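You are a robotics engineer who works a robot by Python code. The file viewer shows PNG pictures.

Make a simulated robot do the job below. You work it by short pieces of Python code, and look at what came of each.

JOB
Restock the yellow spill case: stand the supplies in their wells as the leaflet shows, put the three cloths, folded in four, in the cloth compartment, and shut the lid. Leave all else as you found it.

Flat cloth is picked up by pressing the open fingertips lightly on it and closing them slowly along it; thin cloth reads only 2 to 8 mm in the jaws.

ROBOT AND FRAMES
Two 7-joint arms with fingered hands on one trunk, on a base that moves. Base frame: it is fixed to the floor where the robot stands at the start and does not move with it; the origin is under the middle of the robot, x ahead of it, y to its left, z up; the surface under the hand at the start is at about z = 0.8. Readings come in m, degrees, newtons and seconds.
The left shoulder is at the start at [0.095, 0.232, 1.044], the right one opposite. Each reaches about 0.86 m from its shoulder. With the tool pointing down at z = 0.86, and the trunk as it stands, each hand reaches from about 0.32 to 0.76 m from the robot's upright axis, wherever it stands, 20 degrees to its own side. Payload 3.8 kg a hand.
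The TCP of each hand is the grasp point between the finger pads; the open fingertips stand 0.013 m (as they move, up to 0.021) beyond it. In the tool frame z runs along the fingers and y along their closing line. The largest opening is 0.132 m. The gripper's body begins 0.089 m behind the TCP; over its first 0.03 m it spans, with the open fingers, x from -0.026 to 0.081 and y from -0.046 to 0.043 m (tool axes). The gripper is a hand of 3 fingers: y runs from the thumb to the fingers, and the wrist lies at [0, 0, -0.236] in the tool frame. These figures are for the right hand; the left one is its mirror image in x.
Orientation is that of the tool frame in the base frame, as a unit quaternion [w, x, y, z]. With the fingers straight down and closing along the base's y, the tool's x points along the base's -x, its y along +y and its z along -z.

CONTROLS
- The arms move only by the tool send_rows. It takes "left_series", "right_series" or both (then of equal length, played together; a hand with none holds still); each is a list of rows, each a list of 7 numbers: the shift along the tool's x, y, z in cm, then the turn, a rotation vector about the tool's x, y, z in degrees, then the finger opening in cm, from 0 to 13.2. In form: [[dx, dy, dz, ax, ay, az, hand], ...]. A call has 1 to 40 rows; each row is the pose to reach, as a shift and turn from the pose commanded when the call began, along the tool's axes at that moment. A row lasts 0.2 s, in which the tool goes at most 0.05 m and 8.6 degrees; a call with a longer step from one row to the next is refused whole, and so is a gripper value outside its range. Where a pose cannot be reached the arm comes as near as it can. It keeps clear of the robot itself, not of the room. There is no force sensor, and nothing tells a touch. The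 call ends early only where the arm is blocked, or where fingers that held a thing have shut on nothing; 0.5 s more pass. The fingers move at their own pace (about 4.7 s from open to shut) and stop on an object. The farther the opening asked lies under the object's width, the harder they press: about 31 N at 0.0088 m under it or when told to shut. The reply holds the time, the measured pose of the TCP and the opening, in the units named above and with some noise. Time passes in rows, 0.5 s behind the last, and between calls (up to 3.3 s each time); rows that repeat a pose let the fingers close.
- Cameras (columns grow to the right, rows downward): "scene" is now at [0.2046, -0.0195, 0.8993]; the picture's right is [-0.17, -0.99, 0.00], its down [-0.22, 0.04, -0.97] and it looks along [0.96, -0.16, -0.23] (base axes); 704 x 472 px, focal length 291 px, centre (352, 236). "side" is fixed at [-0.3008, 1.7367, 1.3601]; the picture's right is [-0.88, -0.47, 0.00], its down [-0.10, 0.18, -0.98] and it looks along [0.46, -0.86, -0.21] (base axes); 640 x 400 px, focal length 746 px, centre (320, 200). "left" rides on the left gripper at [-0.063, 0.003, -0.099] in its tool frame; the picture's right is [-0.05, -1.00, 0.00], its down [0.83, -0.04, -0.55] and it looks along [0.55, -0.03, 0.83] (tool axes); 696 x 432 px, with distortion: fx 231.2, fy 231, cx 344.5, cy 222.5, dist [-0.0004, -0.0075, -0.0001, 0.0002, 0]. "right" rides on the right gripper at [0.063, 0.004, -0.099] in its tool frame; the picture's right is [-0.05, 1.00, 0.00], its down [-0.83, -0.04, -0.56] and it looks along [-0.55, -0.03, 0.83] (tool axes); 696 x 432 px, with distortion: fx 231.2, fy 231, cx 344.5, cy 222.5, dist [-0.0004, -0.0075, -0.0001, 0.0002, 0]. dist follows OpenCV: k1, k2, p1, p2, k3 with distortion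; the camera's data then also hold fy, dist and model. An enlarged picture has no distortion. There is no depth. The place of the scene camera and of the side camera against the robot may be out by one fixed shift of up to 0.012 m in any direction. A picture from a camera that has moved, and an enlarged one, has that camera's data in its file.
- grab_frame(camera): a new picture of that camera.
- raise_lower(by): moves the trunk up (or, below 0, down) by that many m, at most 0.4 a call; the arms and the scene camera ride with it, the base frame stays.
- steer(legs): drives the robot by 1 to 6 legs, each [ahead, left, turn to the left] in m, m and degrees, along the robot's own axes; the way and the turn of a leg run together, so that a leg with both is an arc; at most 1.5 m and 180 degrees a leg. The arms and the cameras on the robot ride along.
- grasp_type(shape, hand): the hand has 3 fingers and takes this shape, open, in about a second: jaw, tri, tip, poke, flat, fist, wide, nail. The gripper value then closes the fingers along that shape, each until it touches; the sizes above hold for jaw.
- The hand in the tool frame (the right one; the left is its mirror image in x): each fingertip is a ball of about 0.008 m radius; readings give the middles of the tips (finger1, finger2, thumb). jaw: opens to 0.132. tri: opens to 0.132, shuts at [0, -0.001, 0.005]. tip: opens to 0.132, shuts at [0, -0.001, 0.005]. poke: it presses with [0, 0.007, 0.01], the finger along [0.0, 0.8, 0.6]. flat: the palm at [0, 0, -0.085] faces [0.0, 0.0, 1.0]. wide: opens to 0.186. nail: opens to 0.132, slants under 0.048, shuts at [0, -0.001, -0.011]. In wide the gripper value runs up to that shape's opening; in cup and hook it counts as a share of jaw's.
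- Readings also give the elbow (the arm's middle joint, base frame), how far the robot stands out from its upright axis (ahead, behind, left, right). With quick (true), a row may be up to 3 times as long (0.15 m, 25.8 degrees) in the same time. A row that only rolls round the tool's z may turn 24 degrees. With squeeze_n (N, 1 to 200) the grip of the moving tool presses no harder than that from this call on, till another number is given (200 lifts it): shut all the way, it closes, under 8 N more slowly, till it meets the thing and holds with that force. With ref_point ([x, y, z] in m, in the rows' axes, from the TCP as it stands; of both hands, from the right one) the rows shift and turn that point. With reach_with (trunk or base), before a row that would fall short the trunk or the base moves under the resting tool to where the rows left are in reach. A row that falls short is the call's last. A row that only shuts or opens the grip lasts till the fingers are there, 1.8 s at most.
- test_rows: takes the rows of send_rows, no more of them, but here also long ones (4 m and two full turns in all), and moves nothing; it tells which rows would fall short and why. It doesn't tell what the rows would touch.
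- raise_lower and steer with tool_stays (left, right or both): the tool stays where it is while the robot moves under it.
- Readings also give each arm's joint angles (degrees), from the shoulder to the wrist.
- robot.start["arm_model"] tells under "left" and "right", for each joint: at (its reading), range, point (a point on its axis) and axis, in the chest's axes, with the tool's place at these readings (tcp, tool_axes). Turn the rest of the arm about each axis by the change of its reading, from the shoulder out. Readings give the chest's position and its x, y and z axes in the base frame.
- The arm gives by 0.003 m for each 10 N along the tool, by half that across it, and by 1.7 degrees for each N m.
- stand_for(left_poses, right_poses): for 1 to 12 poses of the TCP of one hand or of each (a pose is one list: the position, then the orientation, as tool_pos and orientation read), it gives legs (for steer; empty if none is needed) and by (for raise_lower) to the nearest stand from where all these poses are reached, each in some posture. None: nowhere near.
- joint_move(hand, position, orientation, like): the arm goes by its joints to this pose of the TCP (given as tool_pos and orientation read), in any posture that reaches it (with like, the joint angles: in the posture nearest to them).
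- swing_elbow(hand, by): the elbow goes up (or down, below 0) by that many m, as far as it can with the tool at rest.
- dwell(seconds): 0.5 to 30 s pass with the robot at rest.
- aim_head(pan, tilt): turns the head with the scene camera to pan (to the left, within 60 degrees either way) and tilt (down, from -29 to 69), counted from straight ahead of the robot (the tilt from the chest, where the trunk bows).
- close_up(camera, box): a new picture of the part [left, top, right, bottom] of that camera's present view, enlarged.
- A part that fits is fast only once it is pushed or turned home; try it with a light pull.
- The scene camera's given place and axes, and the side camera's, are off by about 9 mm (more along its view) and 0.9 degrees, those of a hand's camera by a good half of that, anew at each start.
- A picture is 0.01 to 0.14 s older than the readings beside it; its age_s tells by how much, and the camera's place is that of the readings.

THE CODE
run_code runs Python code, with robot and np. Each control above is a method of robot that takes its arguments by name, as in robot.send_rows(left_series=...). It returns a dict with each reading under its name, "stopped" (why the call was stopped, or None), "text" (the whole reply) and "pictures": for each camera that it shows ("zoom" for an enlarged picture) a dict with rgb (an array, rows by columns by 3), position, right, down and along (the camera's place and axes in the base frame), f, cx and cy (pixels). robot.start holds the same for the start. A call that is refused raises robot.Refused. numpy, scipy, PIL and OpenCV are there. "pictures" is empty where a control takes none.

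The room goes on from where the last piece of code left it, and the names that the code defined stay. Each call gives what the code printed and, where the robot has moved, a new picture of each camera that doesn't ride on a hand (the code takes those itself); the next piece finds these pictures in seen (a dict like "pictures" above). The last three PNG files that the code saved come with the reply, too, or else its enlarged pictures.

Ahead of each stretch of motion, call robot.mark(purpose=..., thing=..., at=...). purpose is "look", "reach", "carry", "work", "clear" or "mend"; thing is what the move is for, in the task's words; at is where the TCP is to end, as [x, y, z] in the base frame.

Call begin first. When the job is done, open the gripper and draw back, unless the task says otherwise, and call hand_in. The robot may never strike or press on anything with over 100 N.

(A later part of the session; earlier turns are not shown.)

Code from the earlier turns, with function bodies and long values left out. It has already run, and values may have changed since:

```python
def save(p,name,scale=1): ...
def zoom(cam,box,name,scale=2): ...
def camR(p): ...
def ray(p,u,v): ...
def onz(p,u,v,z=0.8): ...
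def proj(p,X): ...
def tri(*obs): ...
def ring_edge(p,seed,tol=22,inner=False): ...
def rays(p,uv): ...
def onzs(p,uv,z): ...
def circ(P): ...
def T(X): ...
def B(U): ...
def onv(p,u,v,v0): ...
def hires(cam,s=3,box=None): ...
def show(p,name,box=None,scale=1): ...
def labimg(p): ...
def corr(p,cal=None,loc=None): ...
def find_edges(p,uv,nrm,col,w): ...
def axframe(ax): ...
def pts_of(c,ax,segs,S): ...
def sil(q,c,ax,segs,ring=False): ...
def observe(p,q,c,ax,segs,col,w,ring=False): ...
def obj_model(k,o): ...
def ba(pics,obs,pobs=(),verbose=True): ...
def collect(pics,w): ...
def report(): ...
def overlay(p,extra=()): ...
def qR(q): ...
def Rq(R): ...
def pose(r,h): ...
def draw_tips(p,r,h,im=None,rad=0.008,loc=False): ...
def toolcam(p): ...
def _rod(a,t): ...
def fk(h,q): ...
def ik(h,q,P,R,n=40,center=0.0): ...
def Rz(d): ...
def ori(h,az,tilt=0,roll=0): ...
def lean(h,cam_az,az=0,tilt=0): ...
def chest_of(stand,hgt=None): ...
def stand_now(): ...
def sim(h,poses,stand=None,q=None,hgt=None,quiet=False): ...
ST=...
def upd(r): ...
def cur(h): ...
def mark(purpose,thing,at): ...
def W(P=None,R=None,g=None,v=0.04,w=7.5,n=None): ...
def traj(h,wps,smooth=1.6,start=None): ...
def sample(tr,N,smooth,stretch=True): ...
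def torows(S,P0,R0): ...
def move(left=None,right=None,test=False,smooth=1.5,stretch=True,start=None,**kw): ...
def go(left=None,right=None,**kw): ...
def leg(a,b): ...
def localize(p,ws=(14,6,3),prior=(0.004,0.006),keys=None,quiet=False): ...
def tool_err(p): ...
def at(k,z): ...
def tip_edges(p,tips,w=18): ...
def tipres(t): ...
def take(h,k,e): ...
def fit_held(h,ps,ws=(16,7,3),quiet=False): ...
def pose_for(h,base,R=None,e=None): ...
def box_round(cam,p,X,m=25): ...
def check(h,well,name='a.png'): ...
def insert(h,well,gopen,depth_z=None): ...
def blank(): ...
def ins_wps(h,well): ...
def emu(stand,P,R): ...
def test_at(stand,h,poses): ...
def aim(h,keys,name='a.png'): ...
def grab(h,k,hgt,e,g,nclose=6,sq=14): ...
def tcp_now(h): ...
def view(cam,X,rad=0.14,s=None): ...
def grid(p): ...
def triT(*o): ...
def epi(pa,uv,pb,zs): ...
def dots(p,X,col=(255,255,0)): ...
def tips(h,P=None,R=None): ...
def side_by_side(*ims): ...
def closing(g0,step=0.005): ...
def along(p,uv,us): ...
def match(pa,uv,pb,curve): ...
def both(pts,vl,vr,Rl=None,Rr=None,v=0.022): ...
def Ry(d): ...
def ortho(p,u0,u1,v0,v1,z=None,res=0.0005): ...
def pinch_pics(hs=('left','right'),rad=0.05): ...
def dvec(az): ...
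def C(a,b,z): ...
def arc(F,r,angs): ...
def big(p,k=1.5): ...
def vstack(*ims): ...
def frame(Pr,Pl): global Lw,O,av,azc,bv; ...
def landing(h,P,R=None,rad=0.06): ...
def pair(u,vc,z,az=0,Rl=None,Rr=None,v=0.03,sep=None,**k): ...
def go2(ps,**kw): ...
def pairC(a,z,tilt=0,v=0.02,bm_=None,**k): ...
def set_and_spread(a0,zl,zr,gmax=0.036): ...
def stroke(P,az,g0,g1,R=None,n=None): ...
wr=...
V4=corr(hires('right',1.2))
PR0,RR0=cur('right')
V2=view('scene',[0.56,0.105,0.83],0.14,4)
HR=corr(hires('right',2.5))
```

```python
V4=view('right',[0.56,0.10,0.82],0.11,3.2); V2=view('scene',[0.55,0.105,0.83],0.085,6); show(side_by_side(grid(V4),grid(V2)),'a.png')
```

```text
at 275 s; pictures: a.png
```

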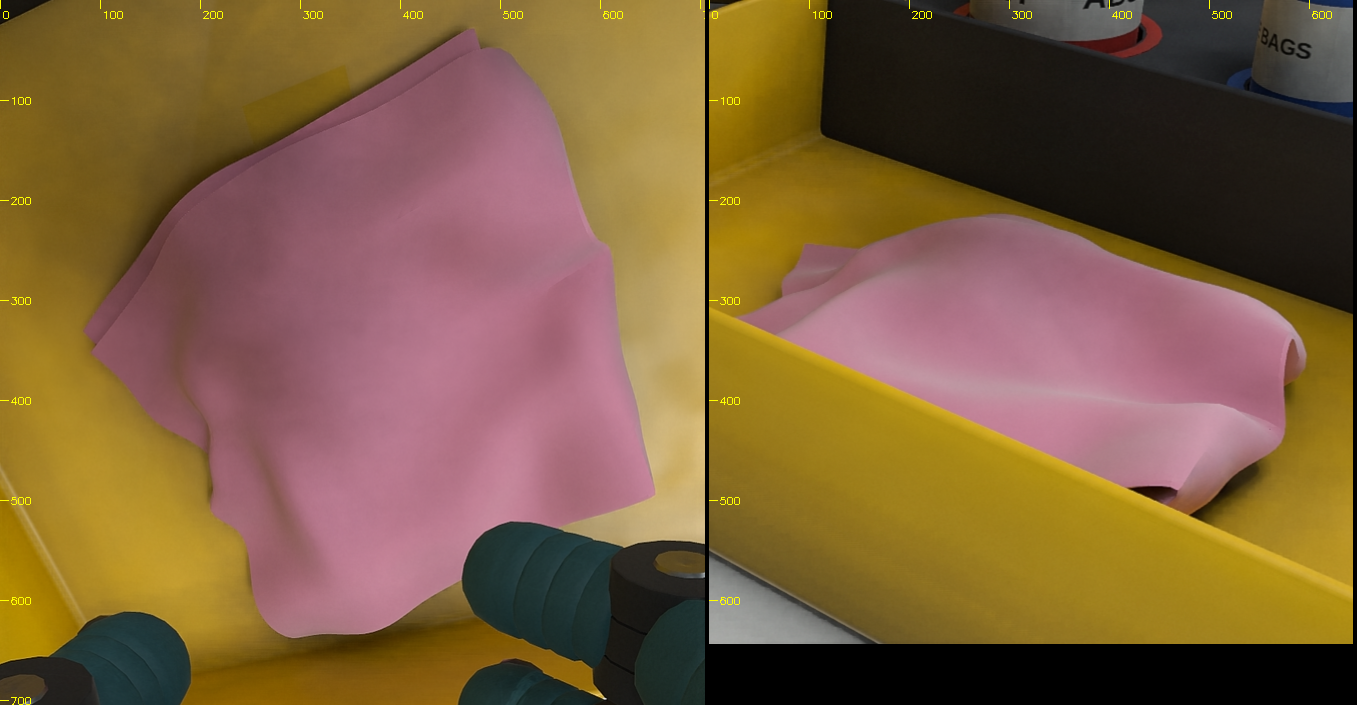

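```python
print('far right corner',triT((V4,92,351),(V2,96,245)))
print('near left corner',triT((V4,655,494),(V2,468,490)),'pinch bump',triT((V4,606,248),(V2,510,405)))
silh=[(96,245),(150,247),(200,232),(250,218),(290,214),(340,225),(400,250),(450,268),(500,285),(545,298),(580,325),(596,355)]
for uv in [(135,290),(175,225),(230,175),(300,133),(400,85),(480,47)]: print(uv,match(V4,uv,V2,silh))
for uv in [(200,232),(290,214),(400,250)]: print(uv,[np.round(onv(V2,*uv,v),3) for v in (0.05,0.07,0.09,0.11)])
print(T(V2['position']),T(V4['position'])); blank()
```

```text
far right corner (array([0.6461, 0.0763, 0.8107]), [0.0001, 0.0001])
near left corner (array([0.4795, 0.1622, 0.8373]), [0.0003, 0.0003]) pinch bump (array([0.4917, 0.0967, 0.8241]), [0.0078, 0.0078])
(135, 290) (array([0.6194, 0.0638, 0.8191]), [0.0004, 0.0004])
(175, 225) (array([0.5971, 0.0524, 0.8286]), [0.0003, 0.0003])
(230, 175) (array([0.5782, 0.0468, 0.8288]), [0.0005, 0.0005])
(300, 133) (array([0.5564, 0.0435, 0.8254]), [0.0006, 0.0006])
(400, 85) (array([0.5297, 0.0426, 0.8247]), [0.0004, 0.0004])
(480, 47) (array([0.5084, 0.0411, 0.8205]), [0.0003, 0.0003])
(200, 232) [array([0.625, 0.05 , 0.813]), array([0.613, 0.07 , 0.824]), array([0.6  , 0.09 , 0.835]), array([0.587, 0.11 , 0.846])]
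(290, 214) [array([0.595, 0.05 , 0.829]), array([0.583, 0.07 , 0.839]), array([0.572, 0.09 , 0.849]), array([0.56, 0.11, 0.86])]
(400, 250) [array([0.558, 0.05 , 0.829]), array([0.548, 0.07 , 0.839]), array([0.539, 0.09 , 0.85 ]), array([0.529, 0.11 , 0.86 ])]
[0.3517 0.4757 1.049 ] [0.5212 0.0597 1.068 ]
at 275 s; pictures: a.png
```

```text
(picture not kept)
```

```python
PR=np.array([0.498,0.100,0.822]); RR=lean('right',266,0,10)
mark('mend','pink cloth: take the folded edge again',PR)
go(right=[W(PR+[0.003,0,0.05],RR,0.033,v=0.025),W(PR,v=0.01),W(n=1)]+closing(0.033),smooth=1.0,squeeze_n=25)
print(ST['right_fingertips']); V4=corr(hires('right',1.2)); V2=view('scene',[0.55,0.105,0.85],0.12,4); show(side_by_side(grid(V4),grid(V2)),'a.png')
```

```text
right 20 rows, at [0.4979 0.0999 0.8225] off mm [-0.1 -0.1  0.5] deg 0.5 open 0.0109 [56.2, 102.7, -84.0, 119.4, 76.0, -42.8, -137.2]
[[0.0119, 0.0109, 0.0036], [-0.0124, 0.009, 0.0036], [0.0001, -0.0066, 0.0008]]
at 279 s; pictures: scene, side, a.png
```

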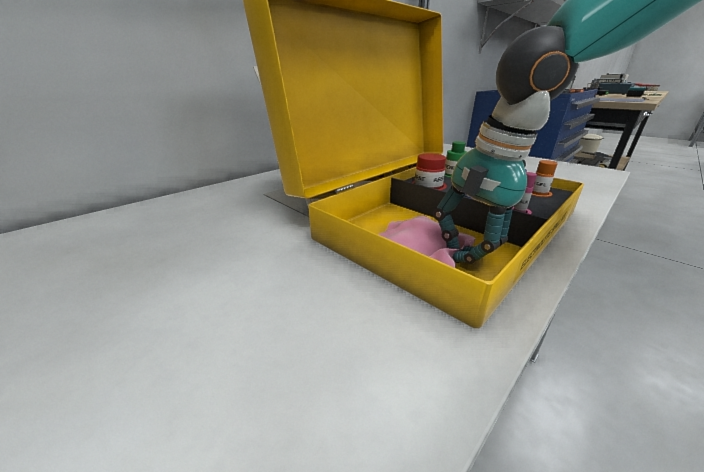

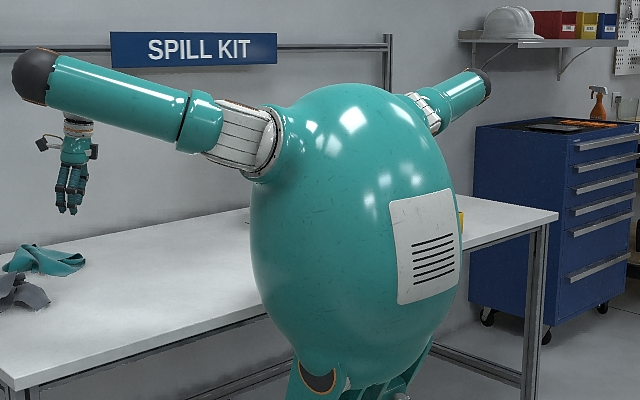

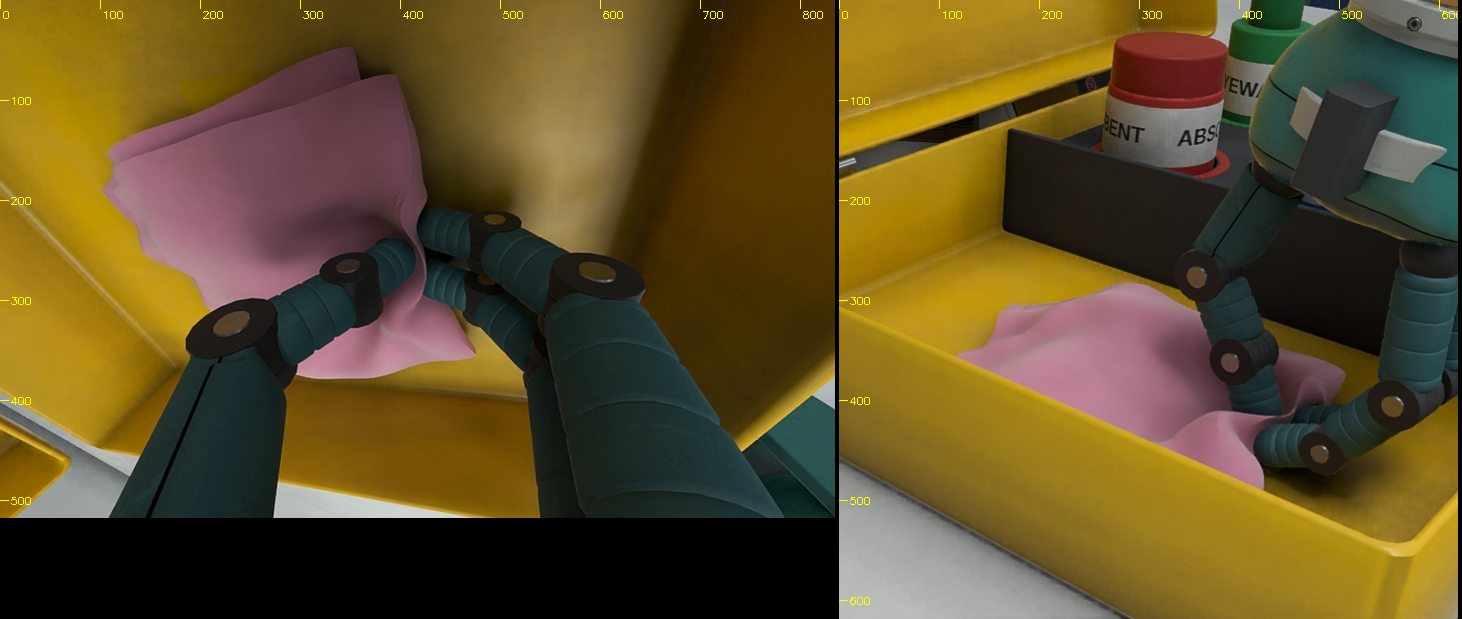

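```python
import inspect
print(cur('right'))
print({k:v for k,v in ST.items() if k not in ('pictures','text')} if isinstance(ST,dict) else ST)
```

```text
(array([0.4979, 0.0999, 0.8225]), array([[-0.0761, -0.9812,  0.1776],
       [-0.9971,  0.0766, -0.0036],
       [-0.0101, -0.1774, -0.9841]]))
{'left_tool_pos': [0.8887, 0.62, 1.0197], 'left_orientation': [0.087, -0.237, 0.968, -0.014], 'left_joint angles': [105.9, 77.1, -94.7, 102.7, -82.8, 75.5, 1.1], 'right_tool_pos': [0.5048, -0.0553, 0.8225], 'right_orientation': [0.054, -0.557, 0.826, -0.071], 'right_joint angles': [56.2, 102.7, -84.0, 119.4, 76.0, -42.8, -137.2], 'robot x, y, heading': [0.3248, 0.4759, -17.5], 'chest position': [0.3122, 0.4823, 1.1806], 'chest axes': [[0.9446, -0.2972, -0.1394], [0.3001, 0.9539, -0.0001], [0.133, -0.0417, 0.9902]], 'left_opening': 0.0452, 'right_opening': 0.0109, 'stopped': None, 'clock': 279.4, 'left_shape': 'jaw', 'left_fingertips': [[-0.0118, 0.0305, 0.0054], [0.0119, 0.0309, 0.0053], [-0.0002, -0.0322, 0.0041]], 'left_elbow': [0.6818, 0.8619, 1.298], 'right_shape': 'jaw', 'right_fingertips': [[0.0119, 0.0109, 0.0036], [-0.0124, 0.009, 0.0036], [0.0001, -0.0066, 0.0008]], 'right_elbow': [0.2359, -0.074, 1.245], 'trunk travel left (down, up)': [-0.478, 0.004], 'stands out': [0.54, 0.28, 0.55, 0.63], 'head pan, tilt': [-45.8, 28.0], "left joints allow a turn about the tool's z of": [170.0, -170.0], "right joints allow a turn about the tool's z of": [310.0, -30.0], 'stopped in row 6 (right hand)': 'the held thing left the tool; the commanded pose is now the measured one', 'cut short': 'leg 1'}
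at 279 s; pictures: none, as the robot has not moved
```

```python
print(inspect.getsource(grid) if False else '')
Ph=np.array([0.60,0.105,1.01]); Rh=lean('right',268,0,5)
mark('mend','pink cloth',Ph)
go(right=[W([0.51,0.102,0.87],lean('right',267,0,10),v=0.02),W([0.55,0.105,0.96],lean('right',268,0,8),v=0.03),W(Ph,Rh,v=0.03)],start={'right':(PR,RR)},squeeze_n=25)
print(cur('right'),ST['right_opening'],ST['right_joint angles'])
a=view('scene',[0.6,0.105,0.92],0.16)
show(grid(a),'a.png')
b=view('side',[0.6,0.105,0.92],0.2)
show(b,'b.png')
```

```text
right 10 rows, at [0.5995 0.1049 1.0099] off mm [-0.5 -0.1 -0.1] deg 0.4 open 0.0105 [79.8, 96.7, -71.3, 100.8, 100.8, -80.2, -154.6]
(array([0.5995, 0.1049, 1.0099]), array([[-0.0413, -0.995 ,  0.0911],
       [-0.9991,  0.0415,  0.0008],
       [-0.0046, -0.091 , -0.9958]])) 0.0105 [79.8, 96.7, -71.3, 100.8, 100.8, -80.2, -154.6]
at 283 s; pictures: scene, side, a.png, b.png
```

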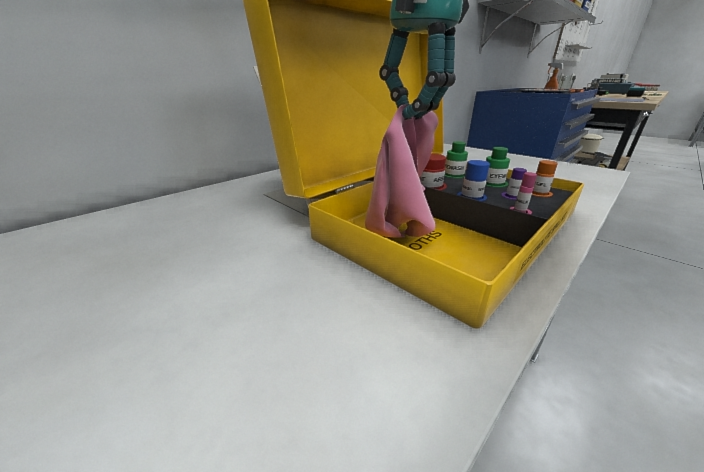

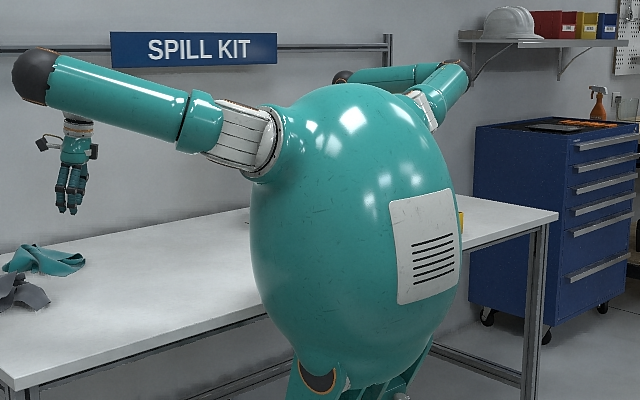

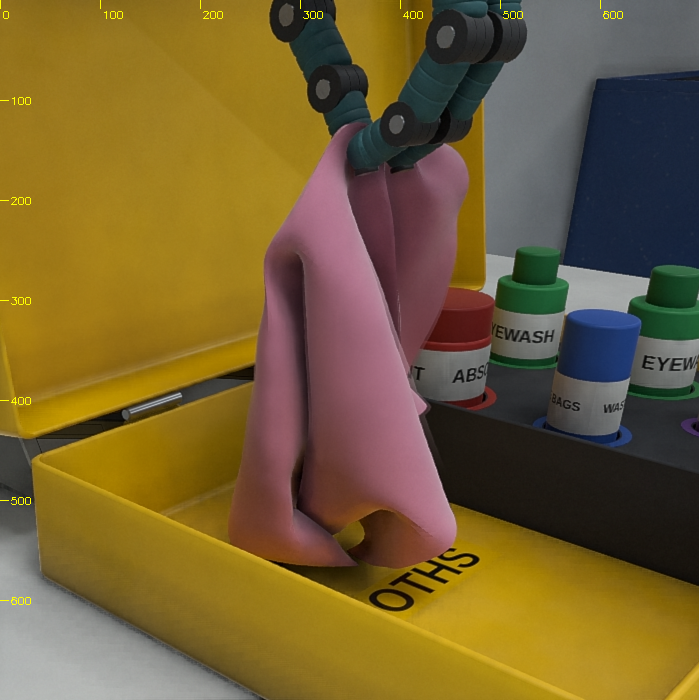

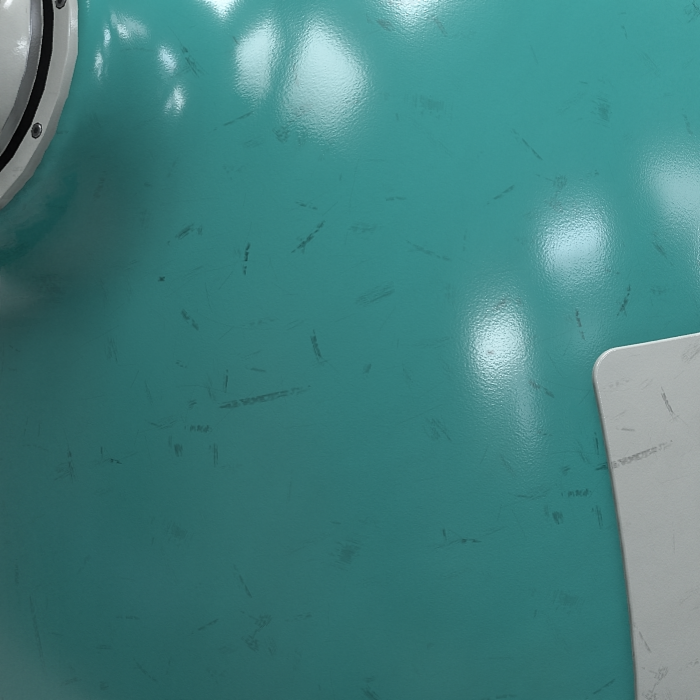

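```python
a=view('scene',[0.6,0.105,0.91],0.10)
b=view('right',[0.6,0.105,0.93],0.09,2.5)
c=view('left',[0.6,0.105,0.92],0.13)
show(side_by_side(grid(a),grid(b)),'a.png'); show(grid(c),'b.png')
```

```text
at 283 s; pictures: a.png, b.png
```

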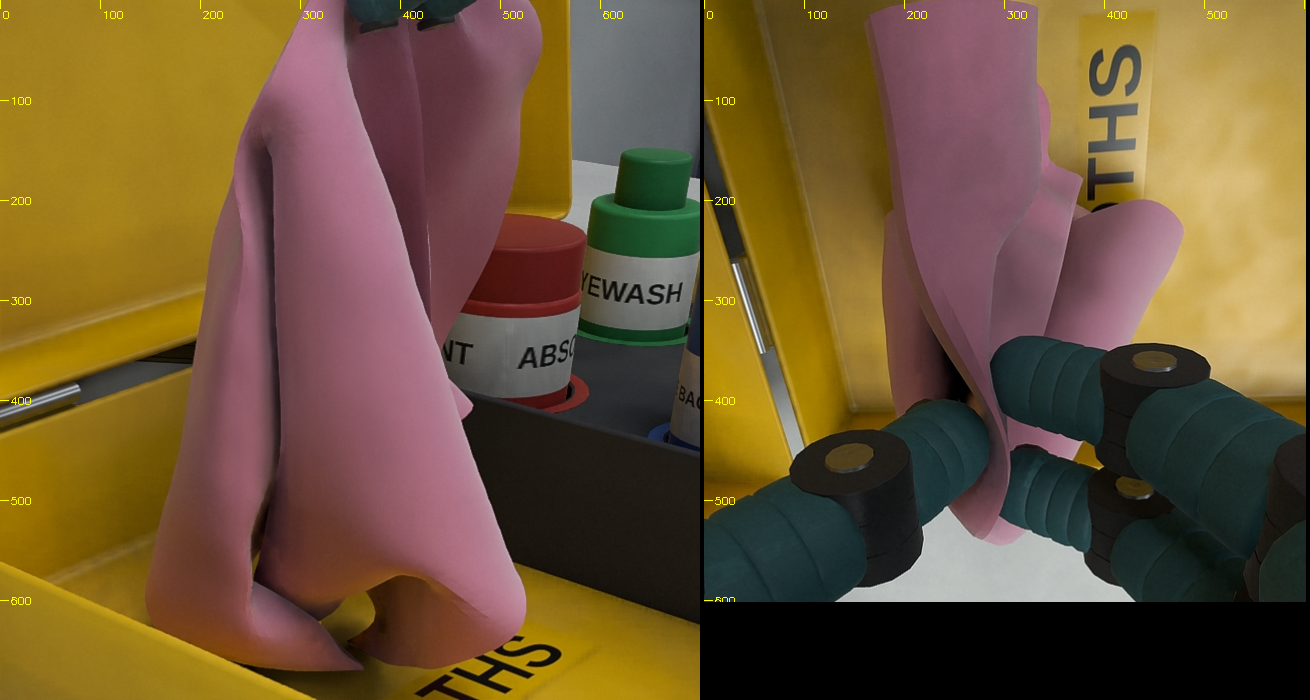

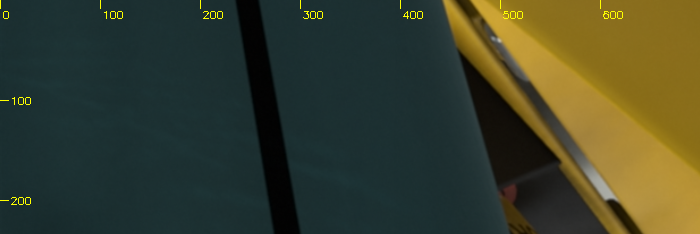

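```python
P1=np.array([0.625,0.100,0.945])
mark('carry','pink cloth',[0.50,0.105,0.842])
wp=[W([0.672,0.098,0.995],lean('right',268,0,4),v=0.025),W([0.676,0.098,0.972],lean('right',268,0,4),v=0.012),W([0.66,0.098,0.958],lean('right',268,0,6),v=0.012),W(P1,lean('right',268,0,10),v=0.015)]
go(right=wp)
a=view('scene',[0.62,0.105,0.88],0.11)
b=view('right',[0.64,0.105,0.85],0.11,2.5)
show(side_by_side(grid(a),grid(b)),'a.png')
```

```text
right 11 rows, at [0.6254 0.1002 0.9447] off mm [ 0.4  0.2 -0.3] deg 0.3 open 0.0102 [72.8, 93.4, -73.7, 99.3, 94.9, -67.2, -154.6]
at 286 s; pictures: scene, side, a.png
```

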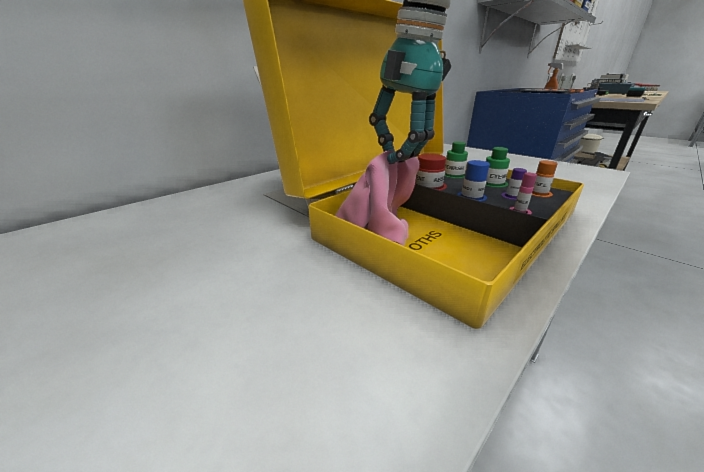

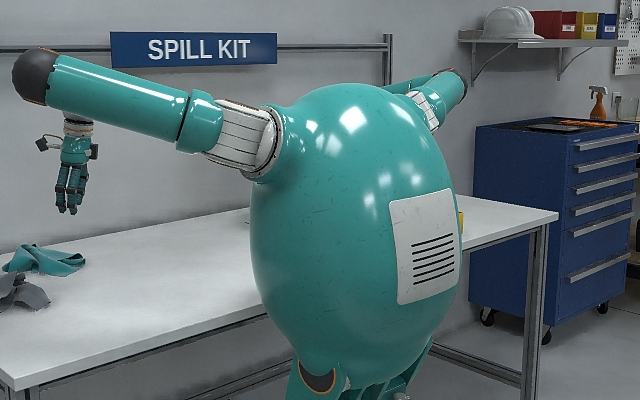

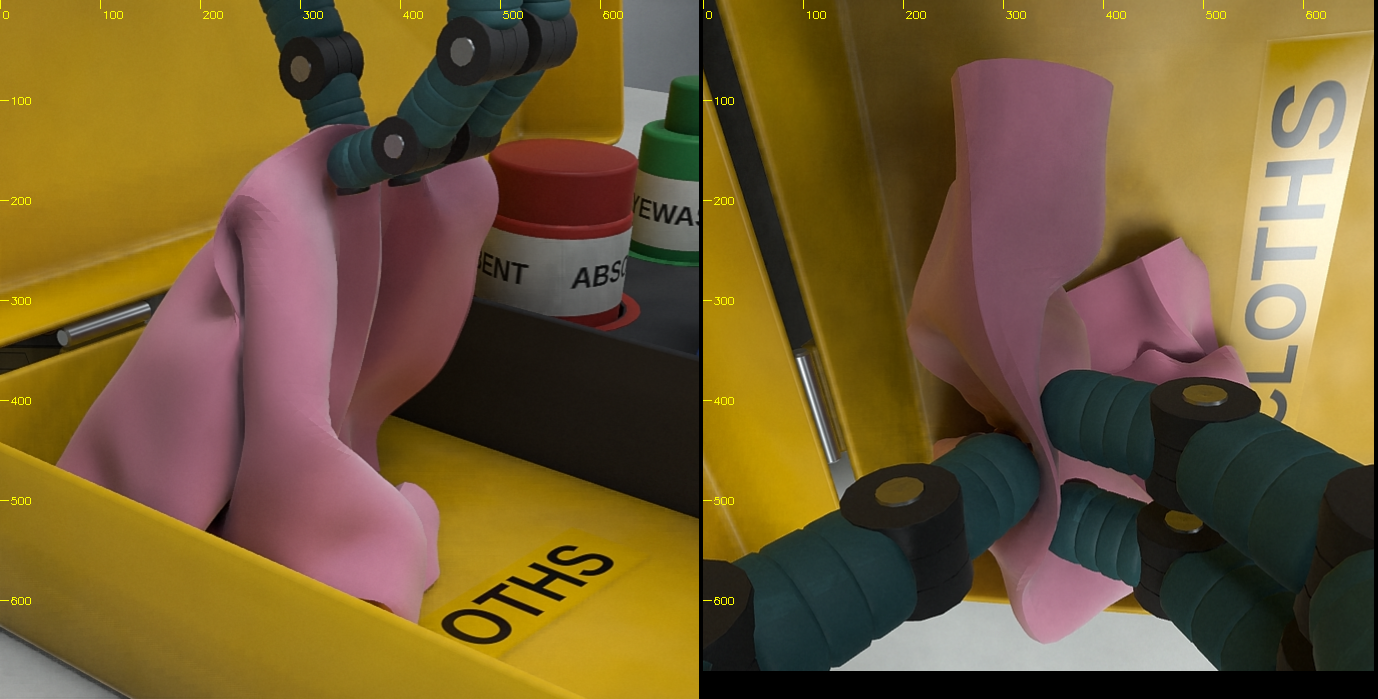

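```python
print(robot.start['arm_model']['right'] if False else [j['range'] for j in robot.start['arm_model']['right']['joints']] if 'joints' in robot.start['arm_model']['right'] else robot.start['arm_model']['right'])
wpA=[W([0.585,0.105,0.985],lean('right',255,0,10),v=0.03),W([0.52,0.11,1.035],lean('right',200,0,12),v=0.03,w=14),W([0.42,0.105,1.035],lean('right',130,0,10),v=0.03,w=14),W([0.365,0.105,1.0],lean('right',90,0,5),v=0.03,w=14)]
wpB=[W([0.38,0.105,0.965],lean('right',90,0,0),v=0.02),W([0.43,0.105,0.925],lean('right',90,180,5),v=0.02),W([0.48,0.105,0.895],lean('right',90,180,12),v=0.02),W([0.54,0.105,0.86],lean('right',90,180,20),v=0.02),W([0.615,0.105,0.842],lean('right',90,180,22),v=0.02)]
try: print(sim('right',[(np.array(w['P'] if isinstance(w,dict) else w[0]),w['R'] if isinstance(w,dict) else w[1]) for w in wpA+wpB]))
except Exception as e: print('sim',e)
move(right=wpA+wpB,test=True)
```

```text
{'at': [151.91, 86.82, -101.27, 92.07, 114.66, -100.43, -54.74], 'range': [[-66.0, 170.0], [-23.0, 147.0], [-147.0, 147.0], [2.0, 144.0], [-164.0, 164.0], [-115.0, 115.0], [-172.0, 172.0]], 'point': [[0.02, -0.1739, 0.0], [0.0296, -0.2316, 0.0367], [0.0455, -0.3094, 0.0919], [0.1004, -0.4751, 0.2379], [0.1629, -0.4443, 0.3092], [0.2841, -0.3295, 0.4236], [0.3122, -0.3297, 0.3763]], 'axis': [[0.0, -0.9553, 0.2955], [0.8822, -0.1391, -0.4498], [0.1639, -0.8048, 0.5704], [-0.7789, 0.2492, 0.5754], [0.599, 0.5674, 0.565], [0.4938, -0.8172, 0.2972], [0.5115, -0.0034, -0.8593]], 'slides': [False, False, False, False, False, False, False], 'tcp': [0.405, -0.3303, 0.2205], 'tool_axes': [[-0.8593, 0.0013, -0.5115], [0.0028, 1.0, -0.0023], [0.5115, -0.0034, -0.8593]]}
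[0.585 0.105 0.985] err 0.000/0.000 [  73.  102.  -69.  109.   97.  -70. -139.] elbow [0.26 0.01 1.27]
[0.52  0.11  1.035] err 0.000/0.000 [ 71. 116. -64. 122. 104. -70. -84.] elbow [0.19 0.01 1.3 ]
[0.42  0.105 1.035] err 0.000/0.000 [ 74. 135. -72. 135. 109. -65. -21.] elbow [0.09 0.04 1.33]
[0.365 0.105 1.   ] err 0.000/0.000 [ 74. 141. -80. 141. 106. -63.  16.] elbow [0.07 0.06 1.34]
[0.38  0.105 0.965] err 0.000/0.000 [ 69. 131. -81. 137. 102. -63.  22.] elbow [0.12 0.03 1.33]
[0.43  0.105 0.925] err 0.000/0.000 [ 64. 114. -77. 126. 100. -67.  26.] elbow [0.2  0.01 1.29]
[0.48  0.105 0.895] err 0.000/0.000 [ 63.  99. -74. 111. 100. -77.  25.] elbow [0.27 0.01 1.24]
[0.54  0.105 0.86 ] err 0.000/0.000 [ 67.  81. -77.  88. 101. -87.  20.] elbow [0.35 0.03 1.19]
[0.615 0.105 0.842] err 0.000/0.000 [ 73.  65. -81.  60. 101. -92.   9.] elbow [0.42 0.09 1.16]
(array([ 1.2685,  1.1305, -1.4076,  1.0471,  1.7642, -1.6038,  0.1554]), np.float64(6.810371733006706e-06))
31 rows: every row is in reach
at 290 s; pictures: scene, side
```

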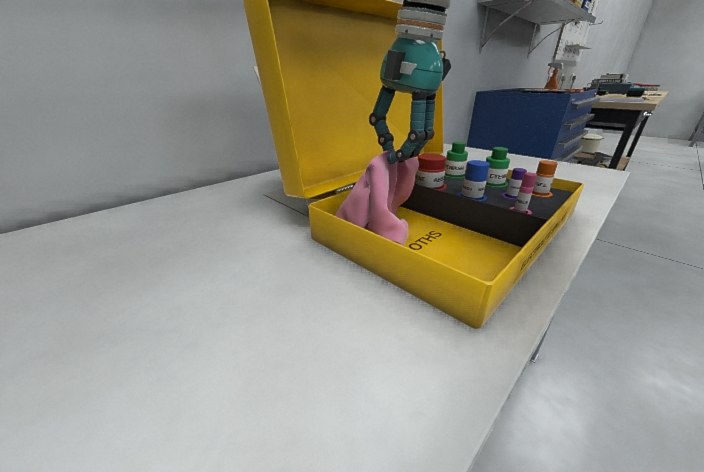

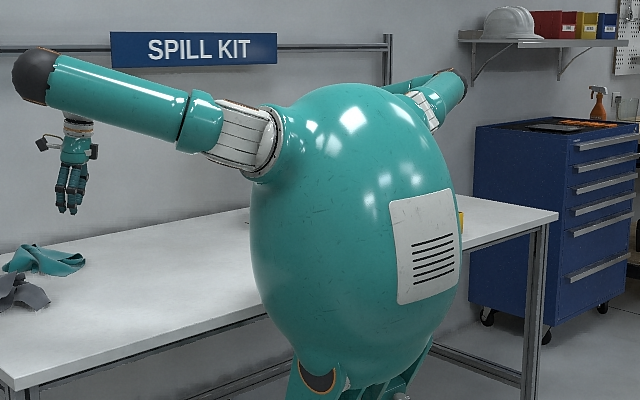

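```python
mark('mend','pink cloth',[0.375,0.10,1.0])
wpA=[W([0.565,0.10,0.955],lean('right',268,0,10),v=0.025),W([0.52,0.105,1.0],lean('right',255,0,10),v=0.03),W([0.48,0.105,1.04],lean('right',205,0,8),v=0.03,w=12),W([0.41,0.10,1.04],lean('right',135,0,3),v=0.03,w=12),W([0.372,0.10,1.015],lean('right',90,0,0),v=0.03,w=12)]
go(right=wpA)
a=view('scene',[0.372,0.105,0.92],0.13)
b=view('right',[0.372,0.105,0.92],0.09,2.2)
show(side_by_side(grid(a),grid(b)),'a.png')
```

```text
Traceback (most recent call last):
  File "code106", line 3, in <module>
    go(right=wpA)
    ~~^^^^^^^^^^^
Refused: row 6 steps farther than a row can; nothing moved
at 290 s; pictures: scene, side
```

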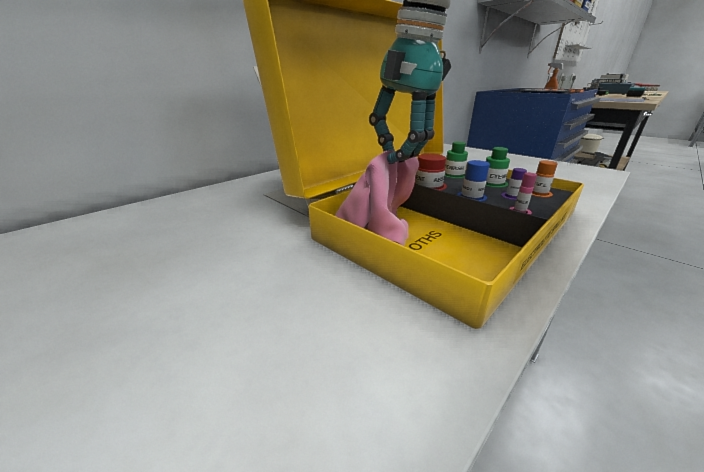

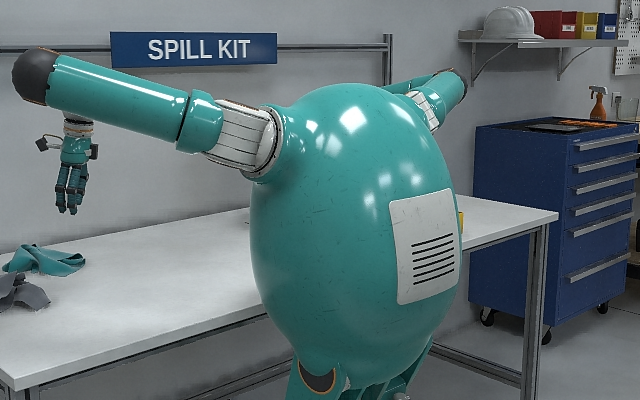

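```python
wpA=[W([0.565,0.10,0.955],lean('right',268,0,10),v=0.025),W([0.52,0.105,1.0],lean('right',255,0,10),v=0.03),W([0.48,0.105,1.04],lean('right',205,0,8),v=0.03,w=8),W([0.41,0.10,1.04],lean('right',135,0,3),v=0.03,w=8),W([0.372,0.10,1.015],lean('right',90,0,0),v=0.03,w=8)]
go(right=wpA)
a=view('scene',[0.372,0.105,0.92],0.13)
b=view('right',[0.372,0.105,0.92],0.09,2.2)
show(side_by_side(grid(a),grid(b)),'a.png')
```

```text
right 27 rows, at [0.3722 0.1005 1.0148] off mm [ 0.2  0.5 -0.2] deg 0.5 open 0.0075 [65.7, 137.2, -69.6, 136.5, 111.8, -68.2, 15.8]
at 297 s; pictures: scene, side, a.png
```

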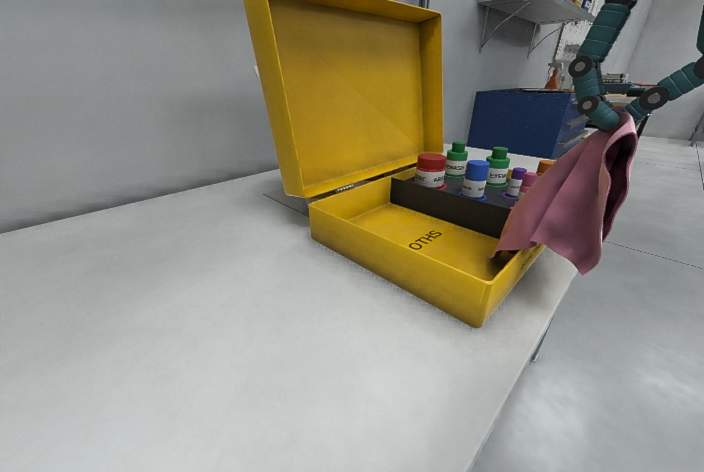

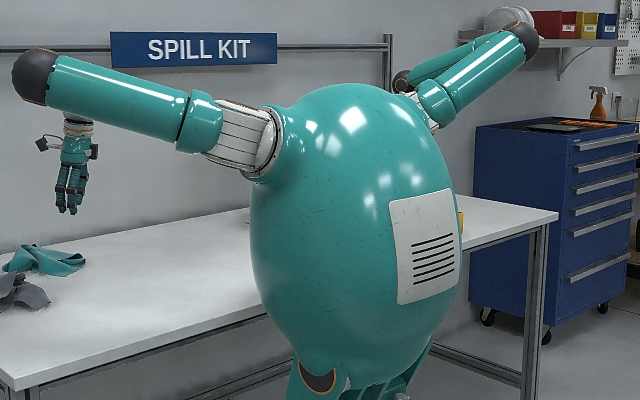

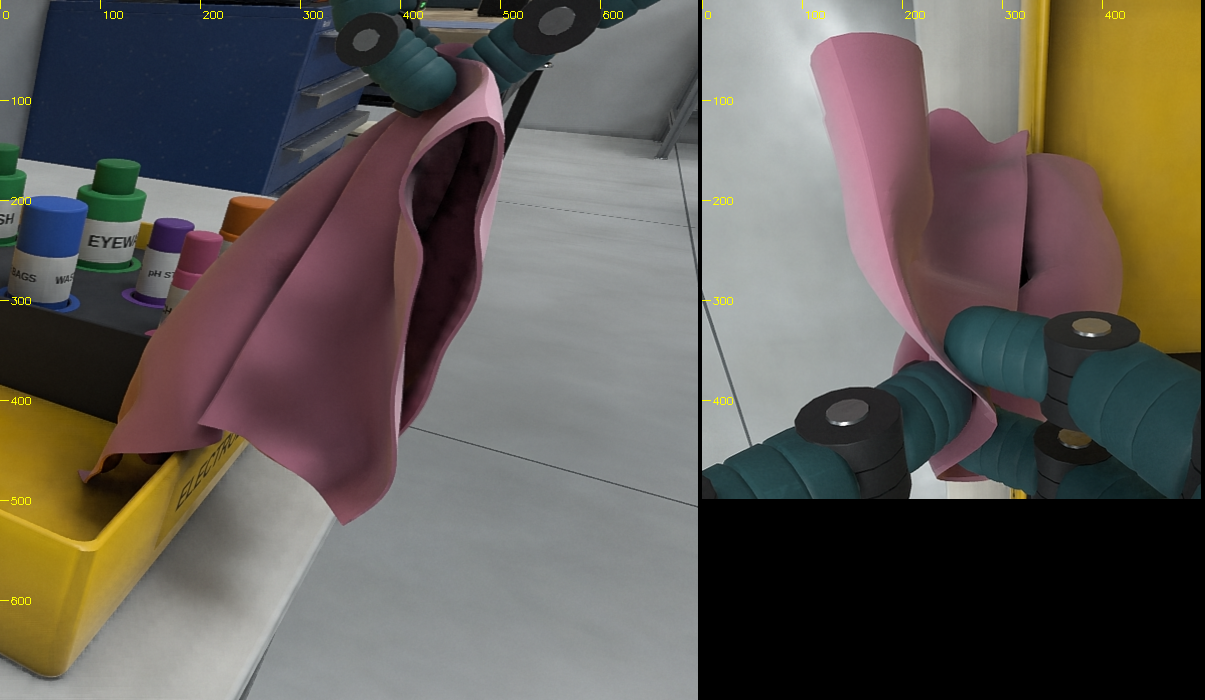

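```python
wp=[W([0.35,0.105,1.05],lean('right',90,180,8),v=0.02),W([0.325,0.11,1.04],lean('right',90,180,14),v=0.02),W([0.325,0.112,0.995],lean('right',90,180,14),v=0.02)]
move(right=wp,test=True)
go(right=wp)
a=view('scene',[0.33,0.105,0.90],0.13)
b=view('right',[0.33,0.105,0.90],0.09,2.2)
show(side_by_side(grid(a),grid(b)),'a.png')
```

```text
8 rows: every row is in reach
right 8 rows, at [0.3244 0.1119 0.9948] off mm [-0.6 -0.1 -0.2] deg 0.3 open 0.0071 [60.0, 133.3, -68.4, 137.5, 113.4, -76.1, 17.8]
at 299 s; pictures: scene, side, a.png
```

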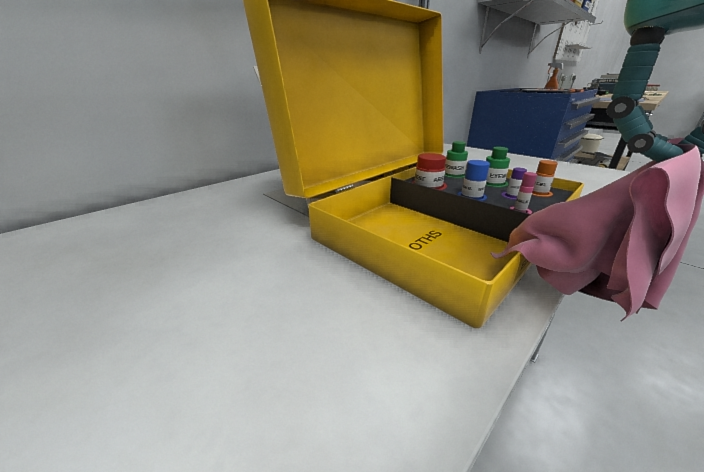

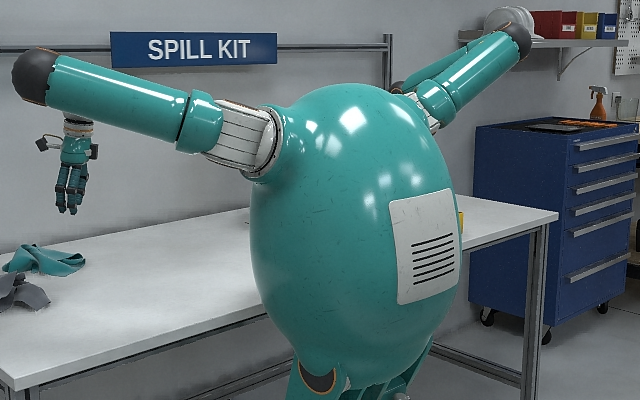

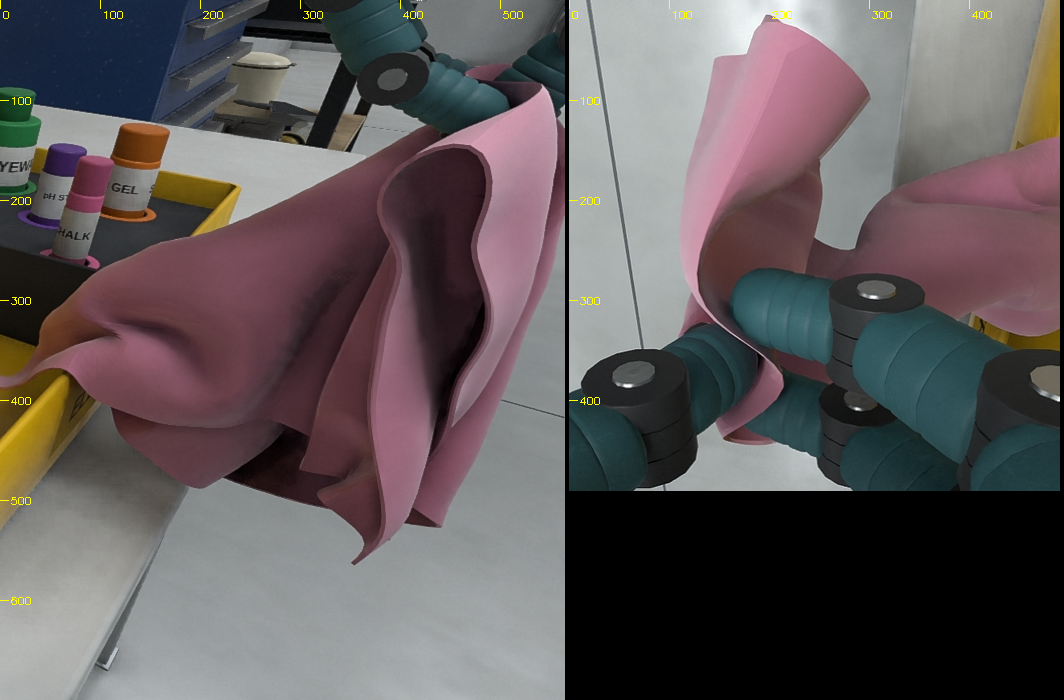

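```python
mark('look','pink cloth',cur('right')[0])
upd(robot.aim_head(pan=-60,tilt=24))
a=view('scene',[0.35,0.105,0.90],0.15)
b=corr(hires('right',2,[200,20,696,420]))
show(grid(a),'a.png'); show(grid(b),'b.png')
```

```text
at 301 s; pictures: scene, side, a.png, b.png
```

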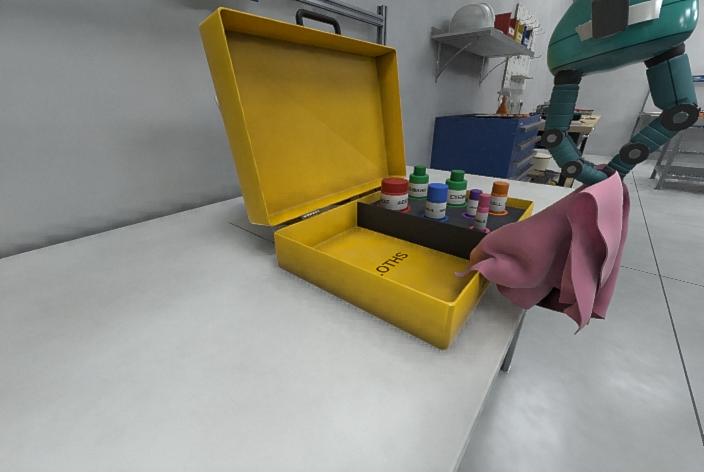

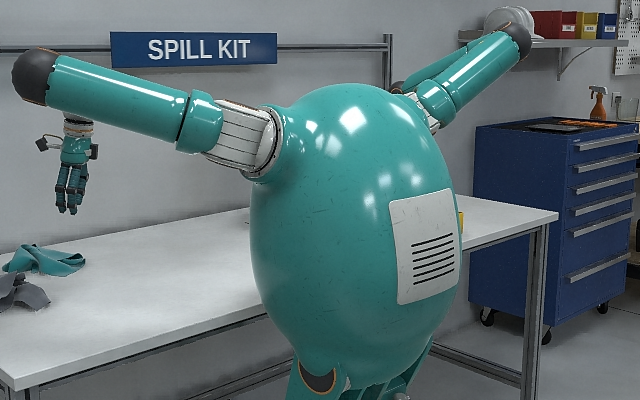

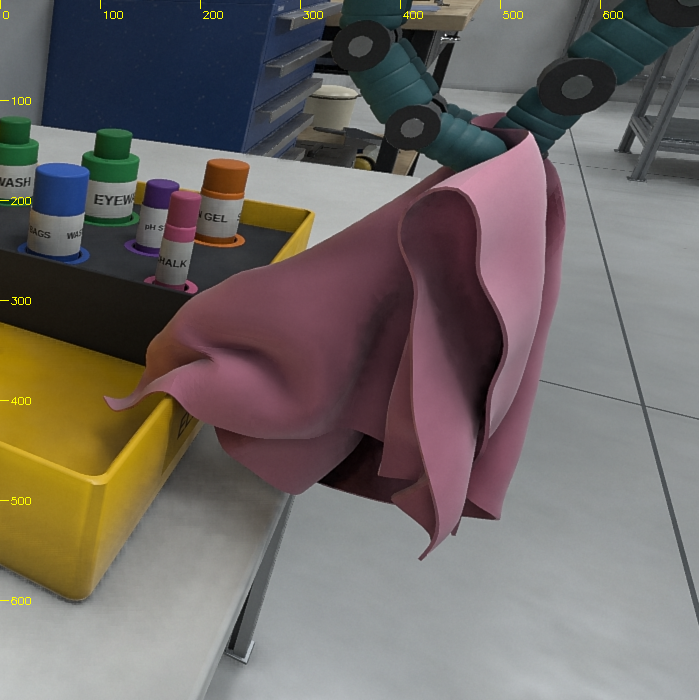

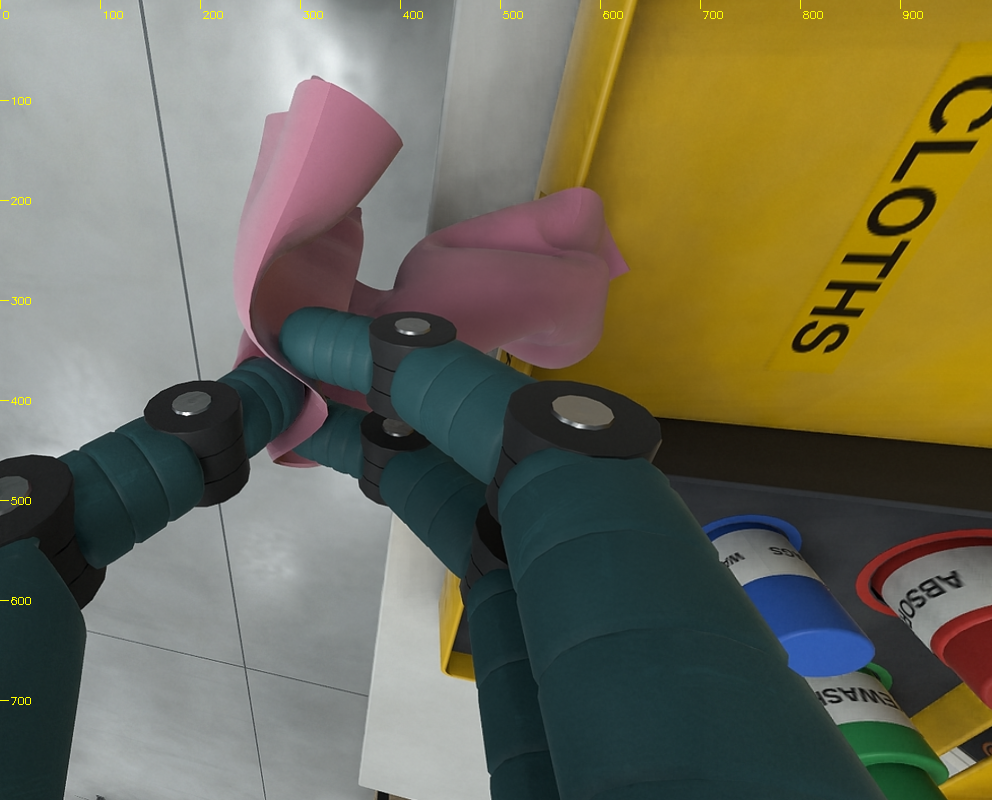

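```python
P0=cur('right')[0]
for nm,pa,pb in [('tip',(105,400),(628,268)),('c1',(420,560),(316,76)),('c2',(500,518),(267,113)),('c3',(378,475),(358,208)),('ridge',(400,225),(402,145))]:
    X,r=triT((a,*pa),(b,*pb)); print(nm,X.round(3),np.round(r,4),'dist',np.linalg.norm(X-P0).round(3))
a2=view('scene',[0.33,0.13,0.87],0.075)
show(a2,'a.png')
```

```text
tip [0.451 0.094 0.831] [0.0005 0.0005] dist 0.208
c1 [0.309 0.176 0.859] [0.0019 0.0019] dist 0.151
c2 [0.293 0.165 0.879] [0.0013 0.0013] dist 0.131
c3 [0.326 0.127 0.858] [0.0012 0.0012] dist 0.138
ridge [0.346 0.16  0.972] [0.0004 0.0004] dist 0.058
at 301 s; pictures: a.png
```

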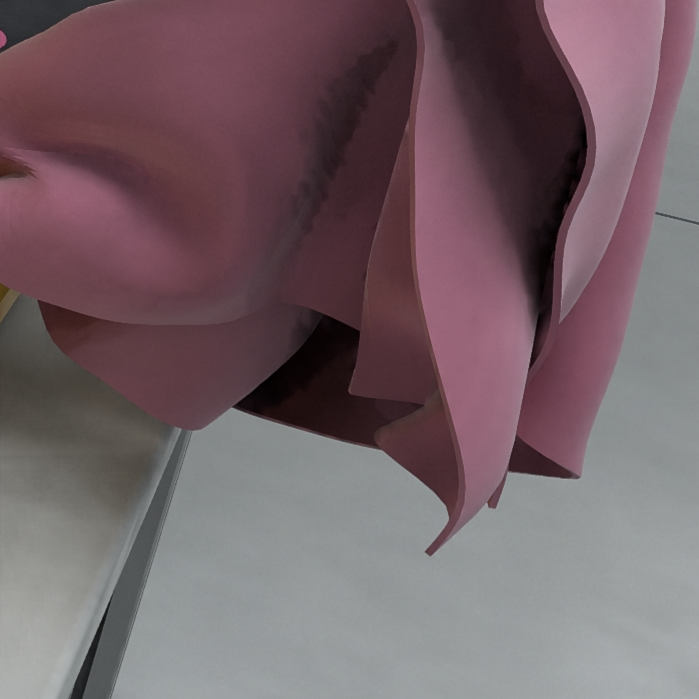

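```python
Ph=np.array([0.58,0.47,1.19])
mark('mend','pink cloth',Ph)
wp=[W([0.37,0.12,1.07],lean('right',90,180,3),v=0.03),W([0.46,0.19,1.15],lean('right',88,30,12),v=0.035),W([0.54,0.34,1.18],lean('right',85,45,22),v=0.035),W(Ph,lean('right',80,50,25),v=0.03)]
sim('right',[(np.array(w['P']),w['R']) if isinstance(w,dict) else (np.array(w[0]),w[1]) for w in wp])
go(right=wp)
upd(robot.aim_head(pan=-12,tilt=2))
a=view('scene',[0.58,0.47,1.05],0.17)
b=view('left',[0.58,0.47,1.03],0.17)
show(side_by_side(grid(a),grid(b)),'a.png')
```

```text
[0.37 0.12 1.07] err 0.000/0.000 [ 73. 136. -62. 134. 120. -83.  19.] elbow [0.09 0.05 1.34]
[0.46 0.19 1.15] err 0.000/0.000 [ 80. 121. -47. 127. 124. -87.  37.] elbow [0.16 0.02 1.32]
[0.54 0.34 1.18] err 0.000/0.000 [ 93.  89. -46. 123. 115. -88.  68.] elbow [0.33 0.04 1.29]
[0.58 0.47 1.19] err 0.000/0.000 [107.  67. -59. 114. 108. -82.  86.] elbow [0.43 0.12 1.32]
right 18 rows, at [0.5807 0.4702 1.1901] off mm [0.7 0.2 0.1] deg 0.3 open 0.0068 [97.6, 61.6, -45.3, 113.4, 102.2, -91.7, 88.6]
at 307 s; pictures: scene, side, a.png
```

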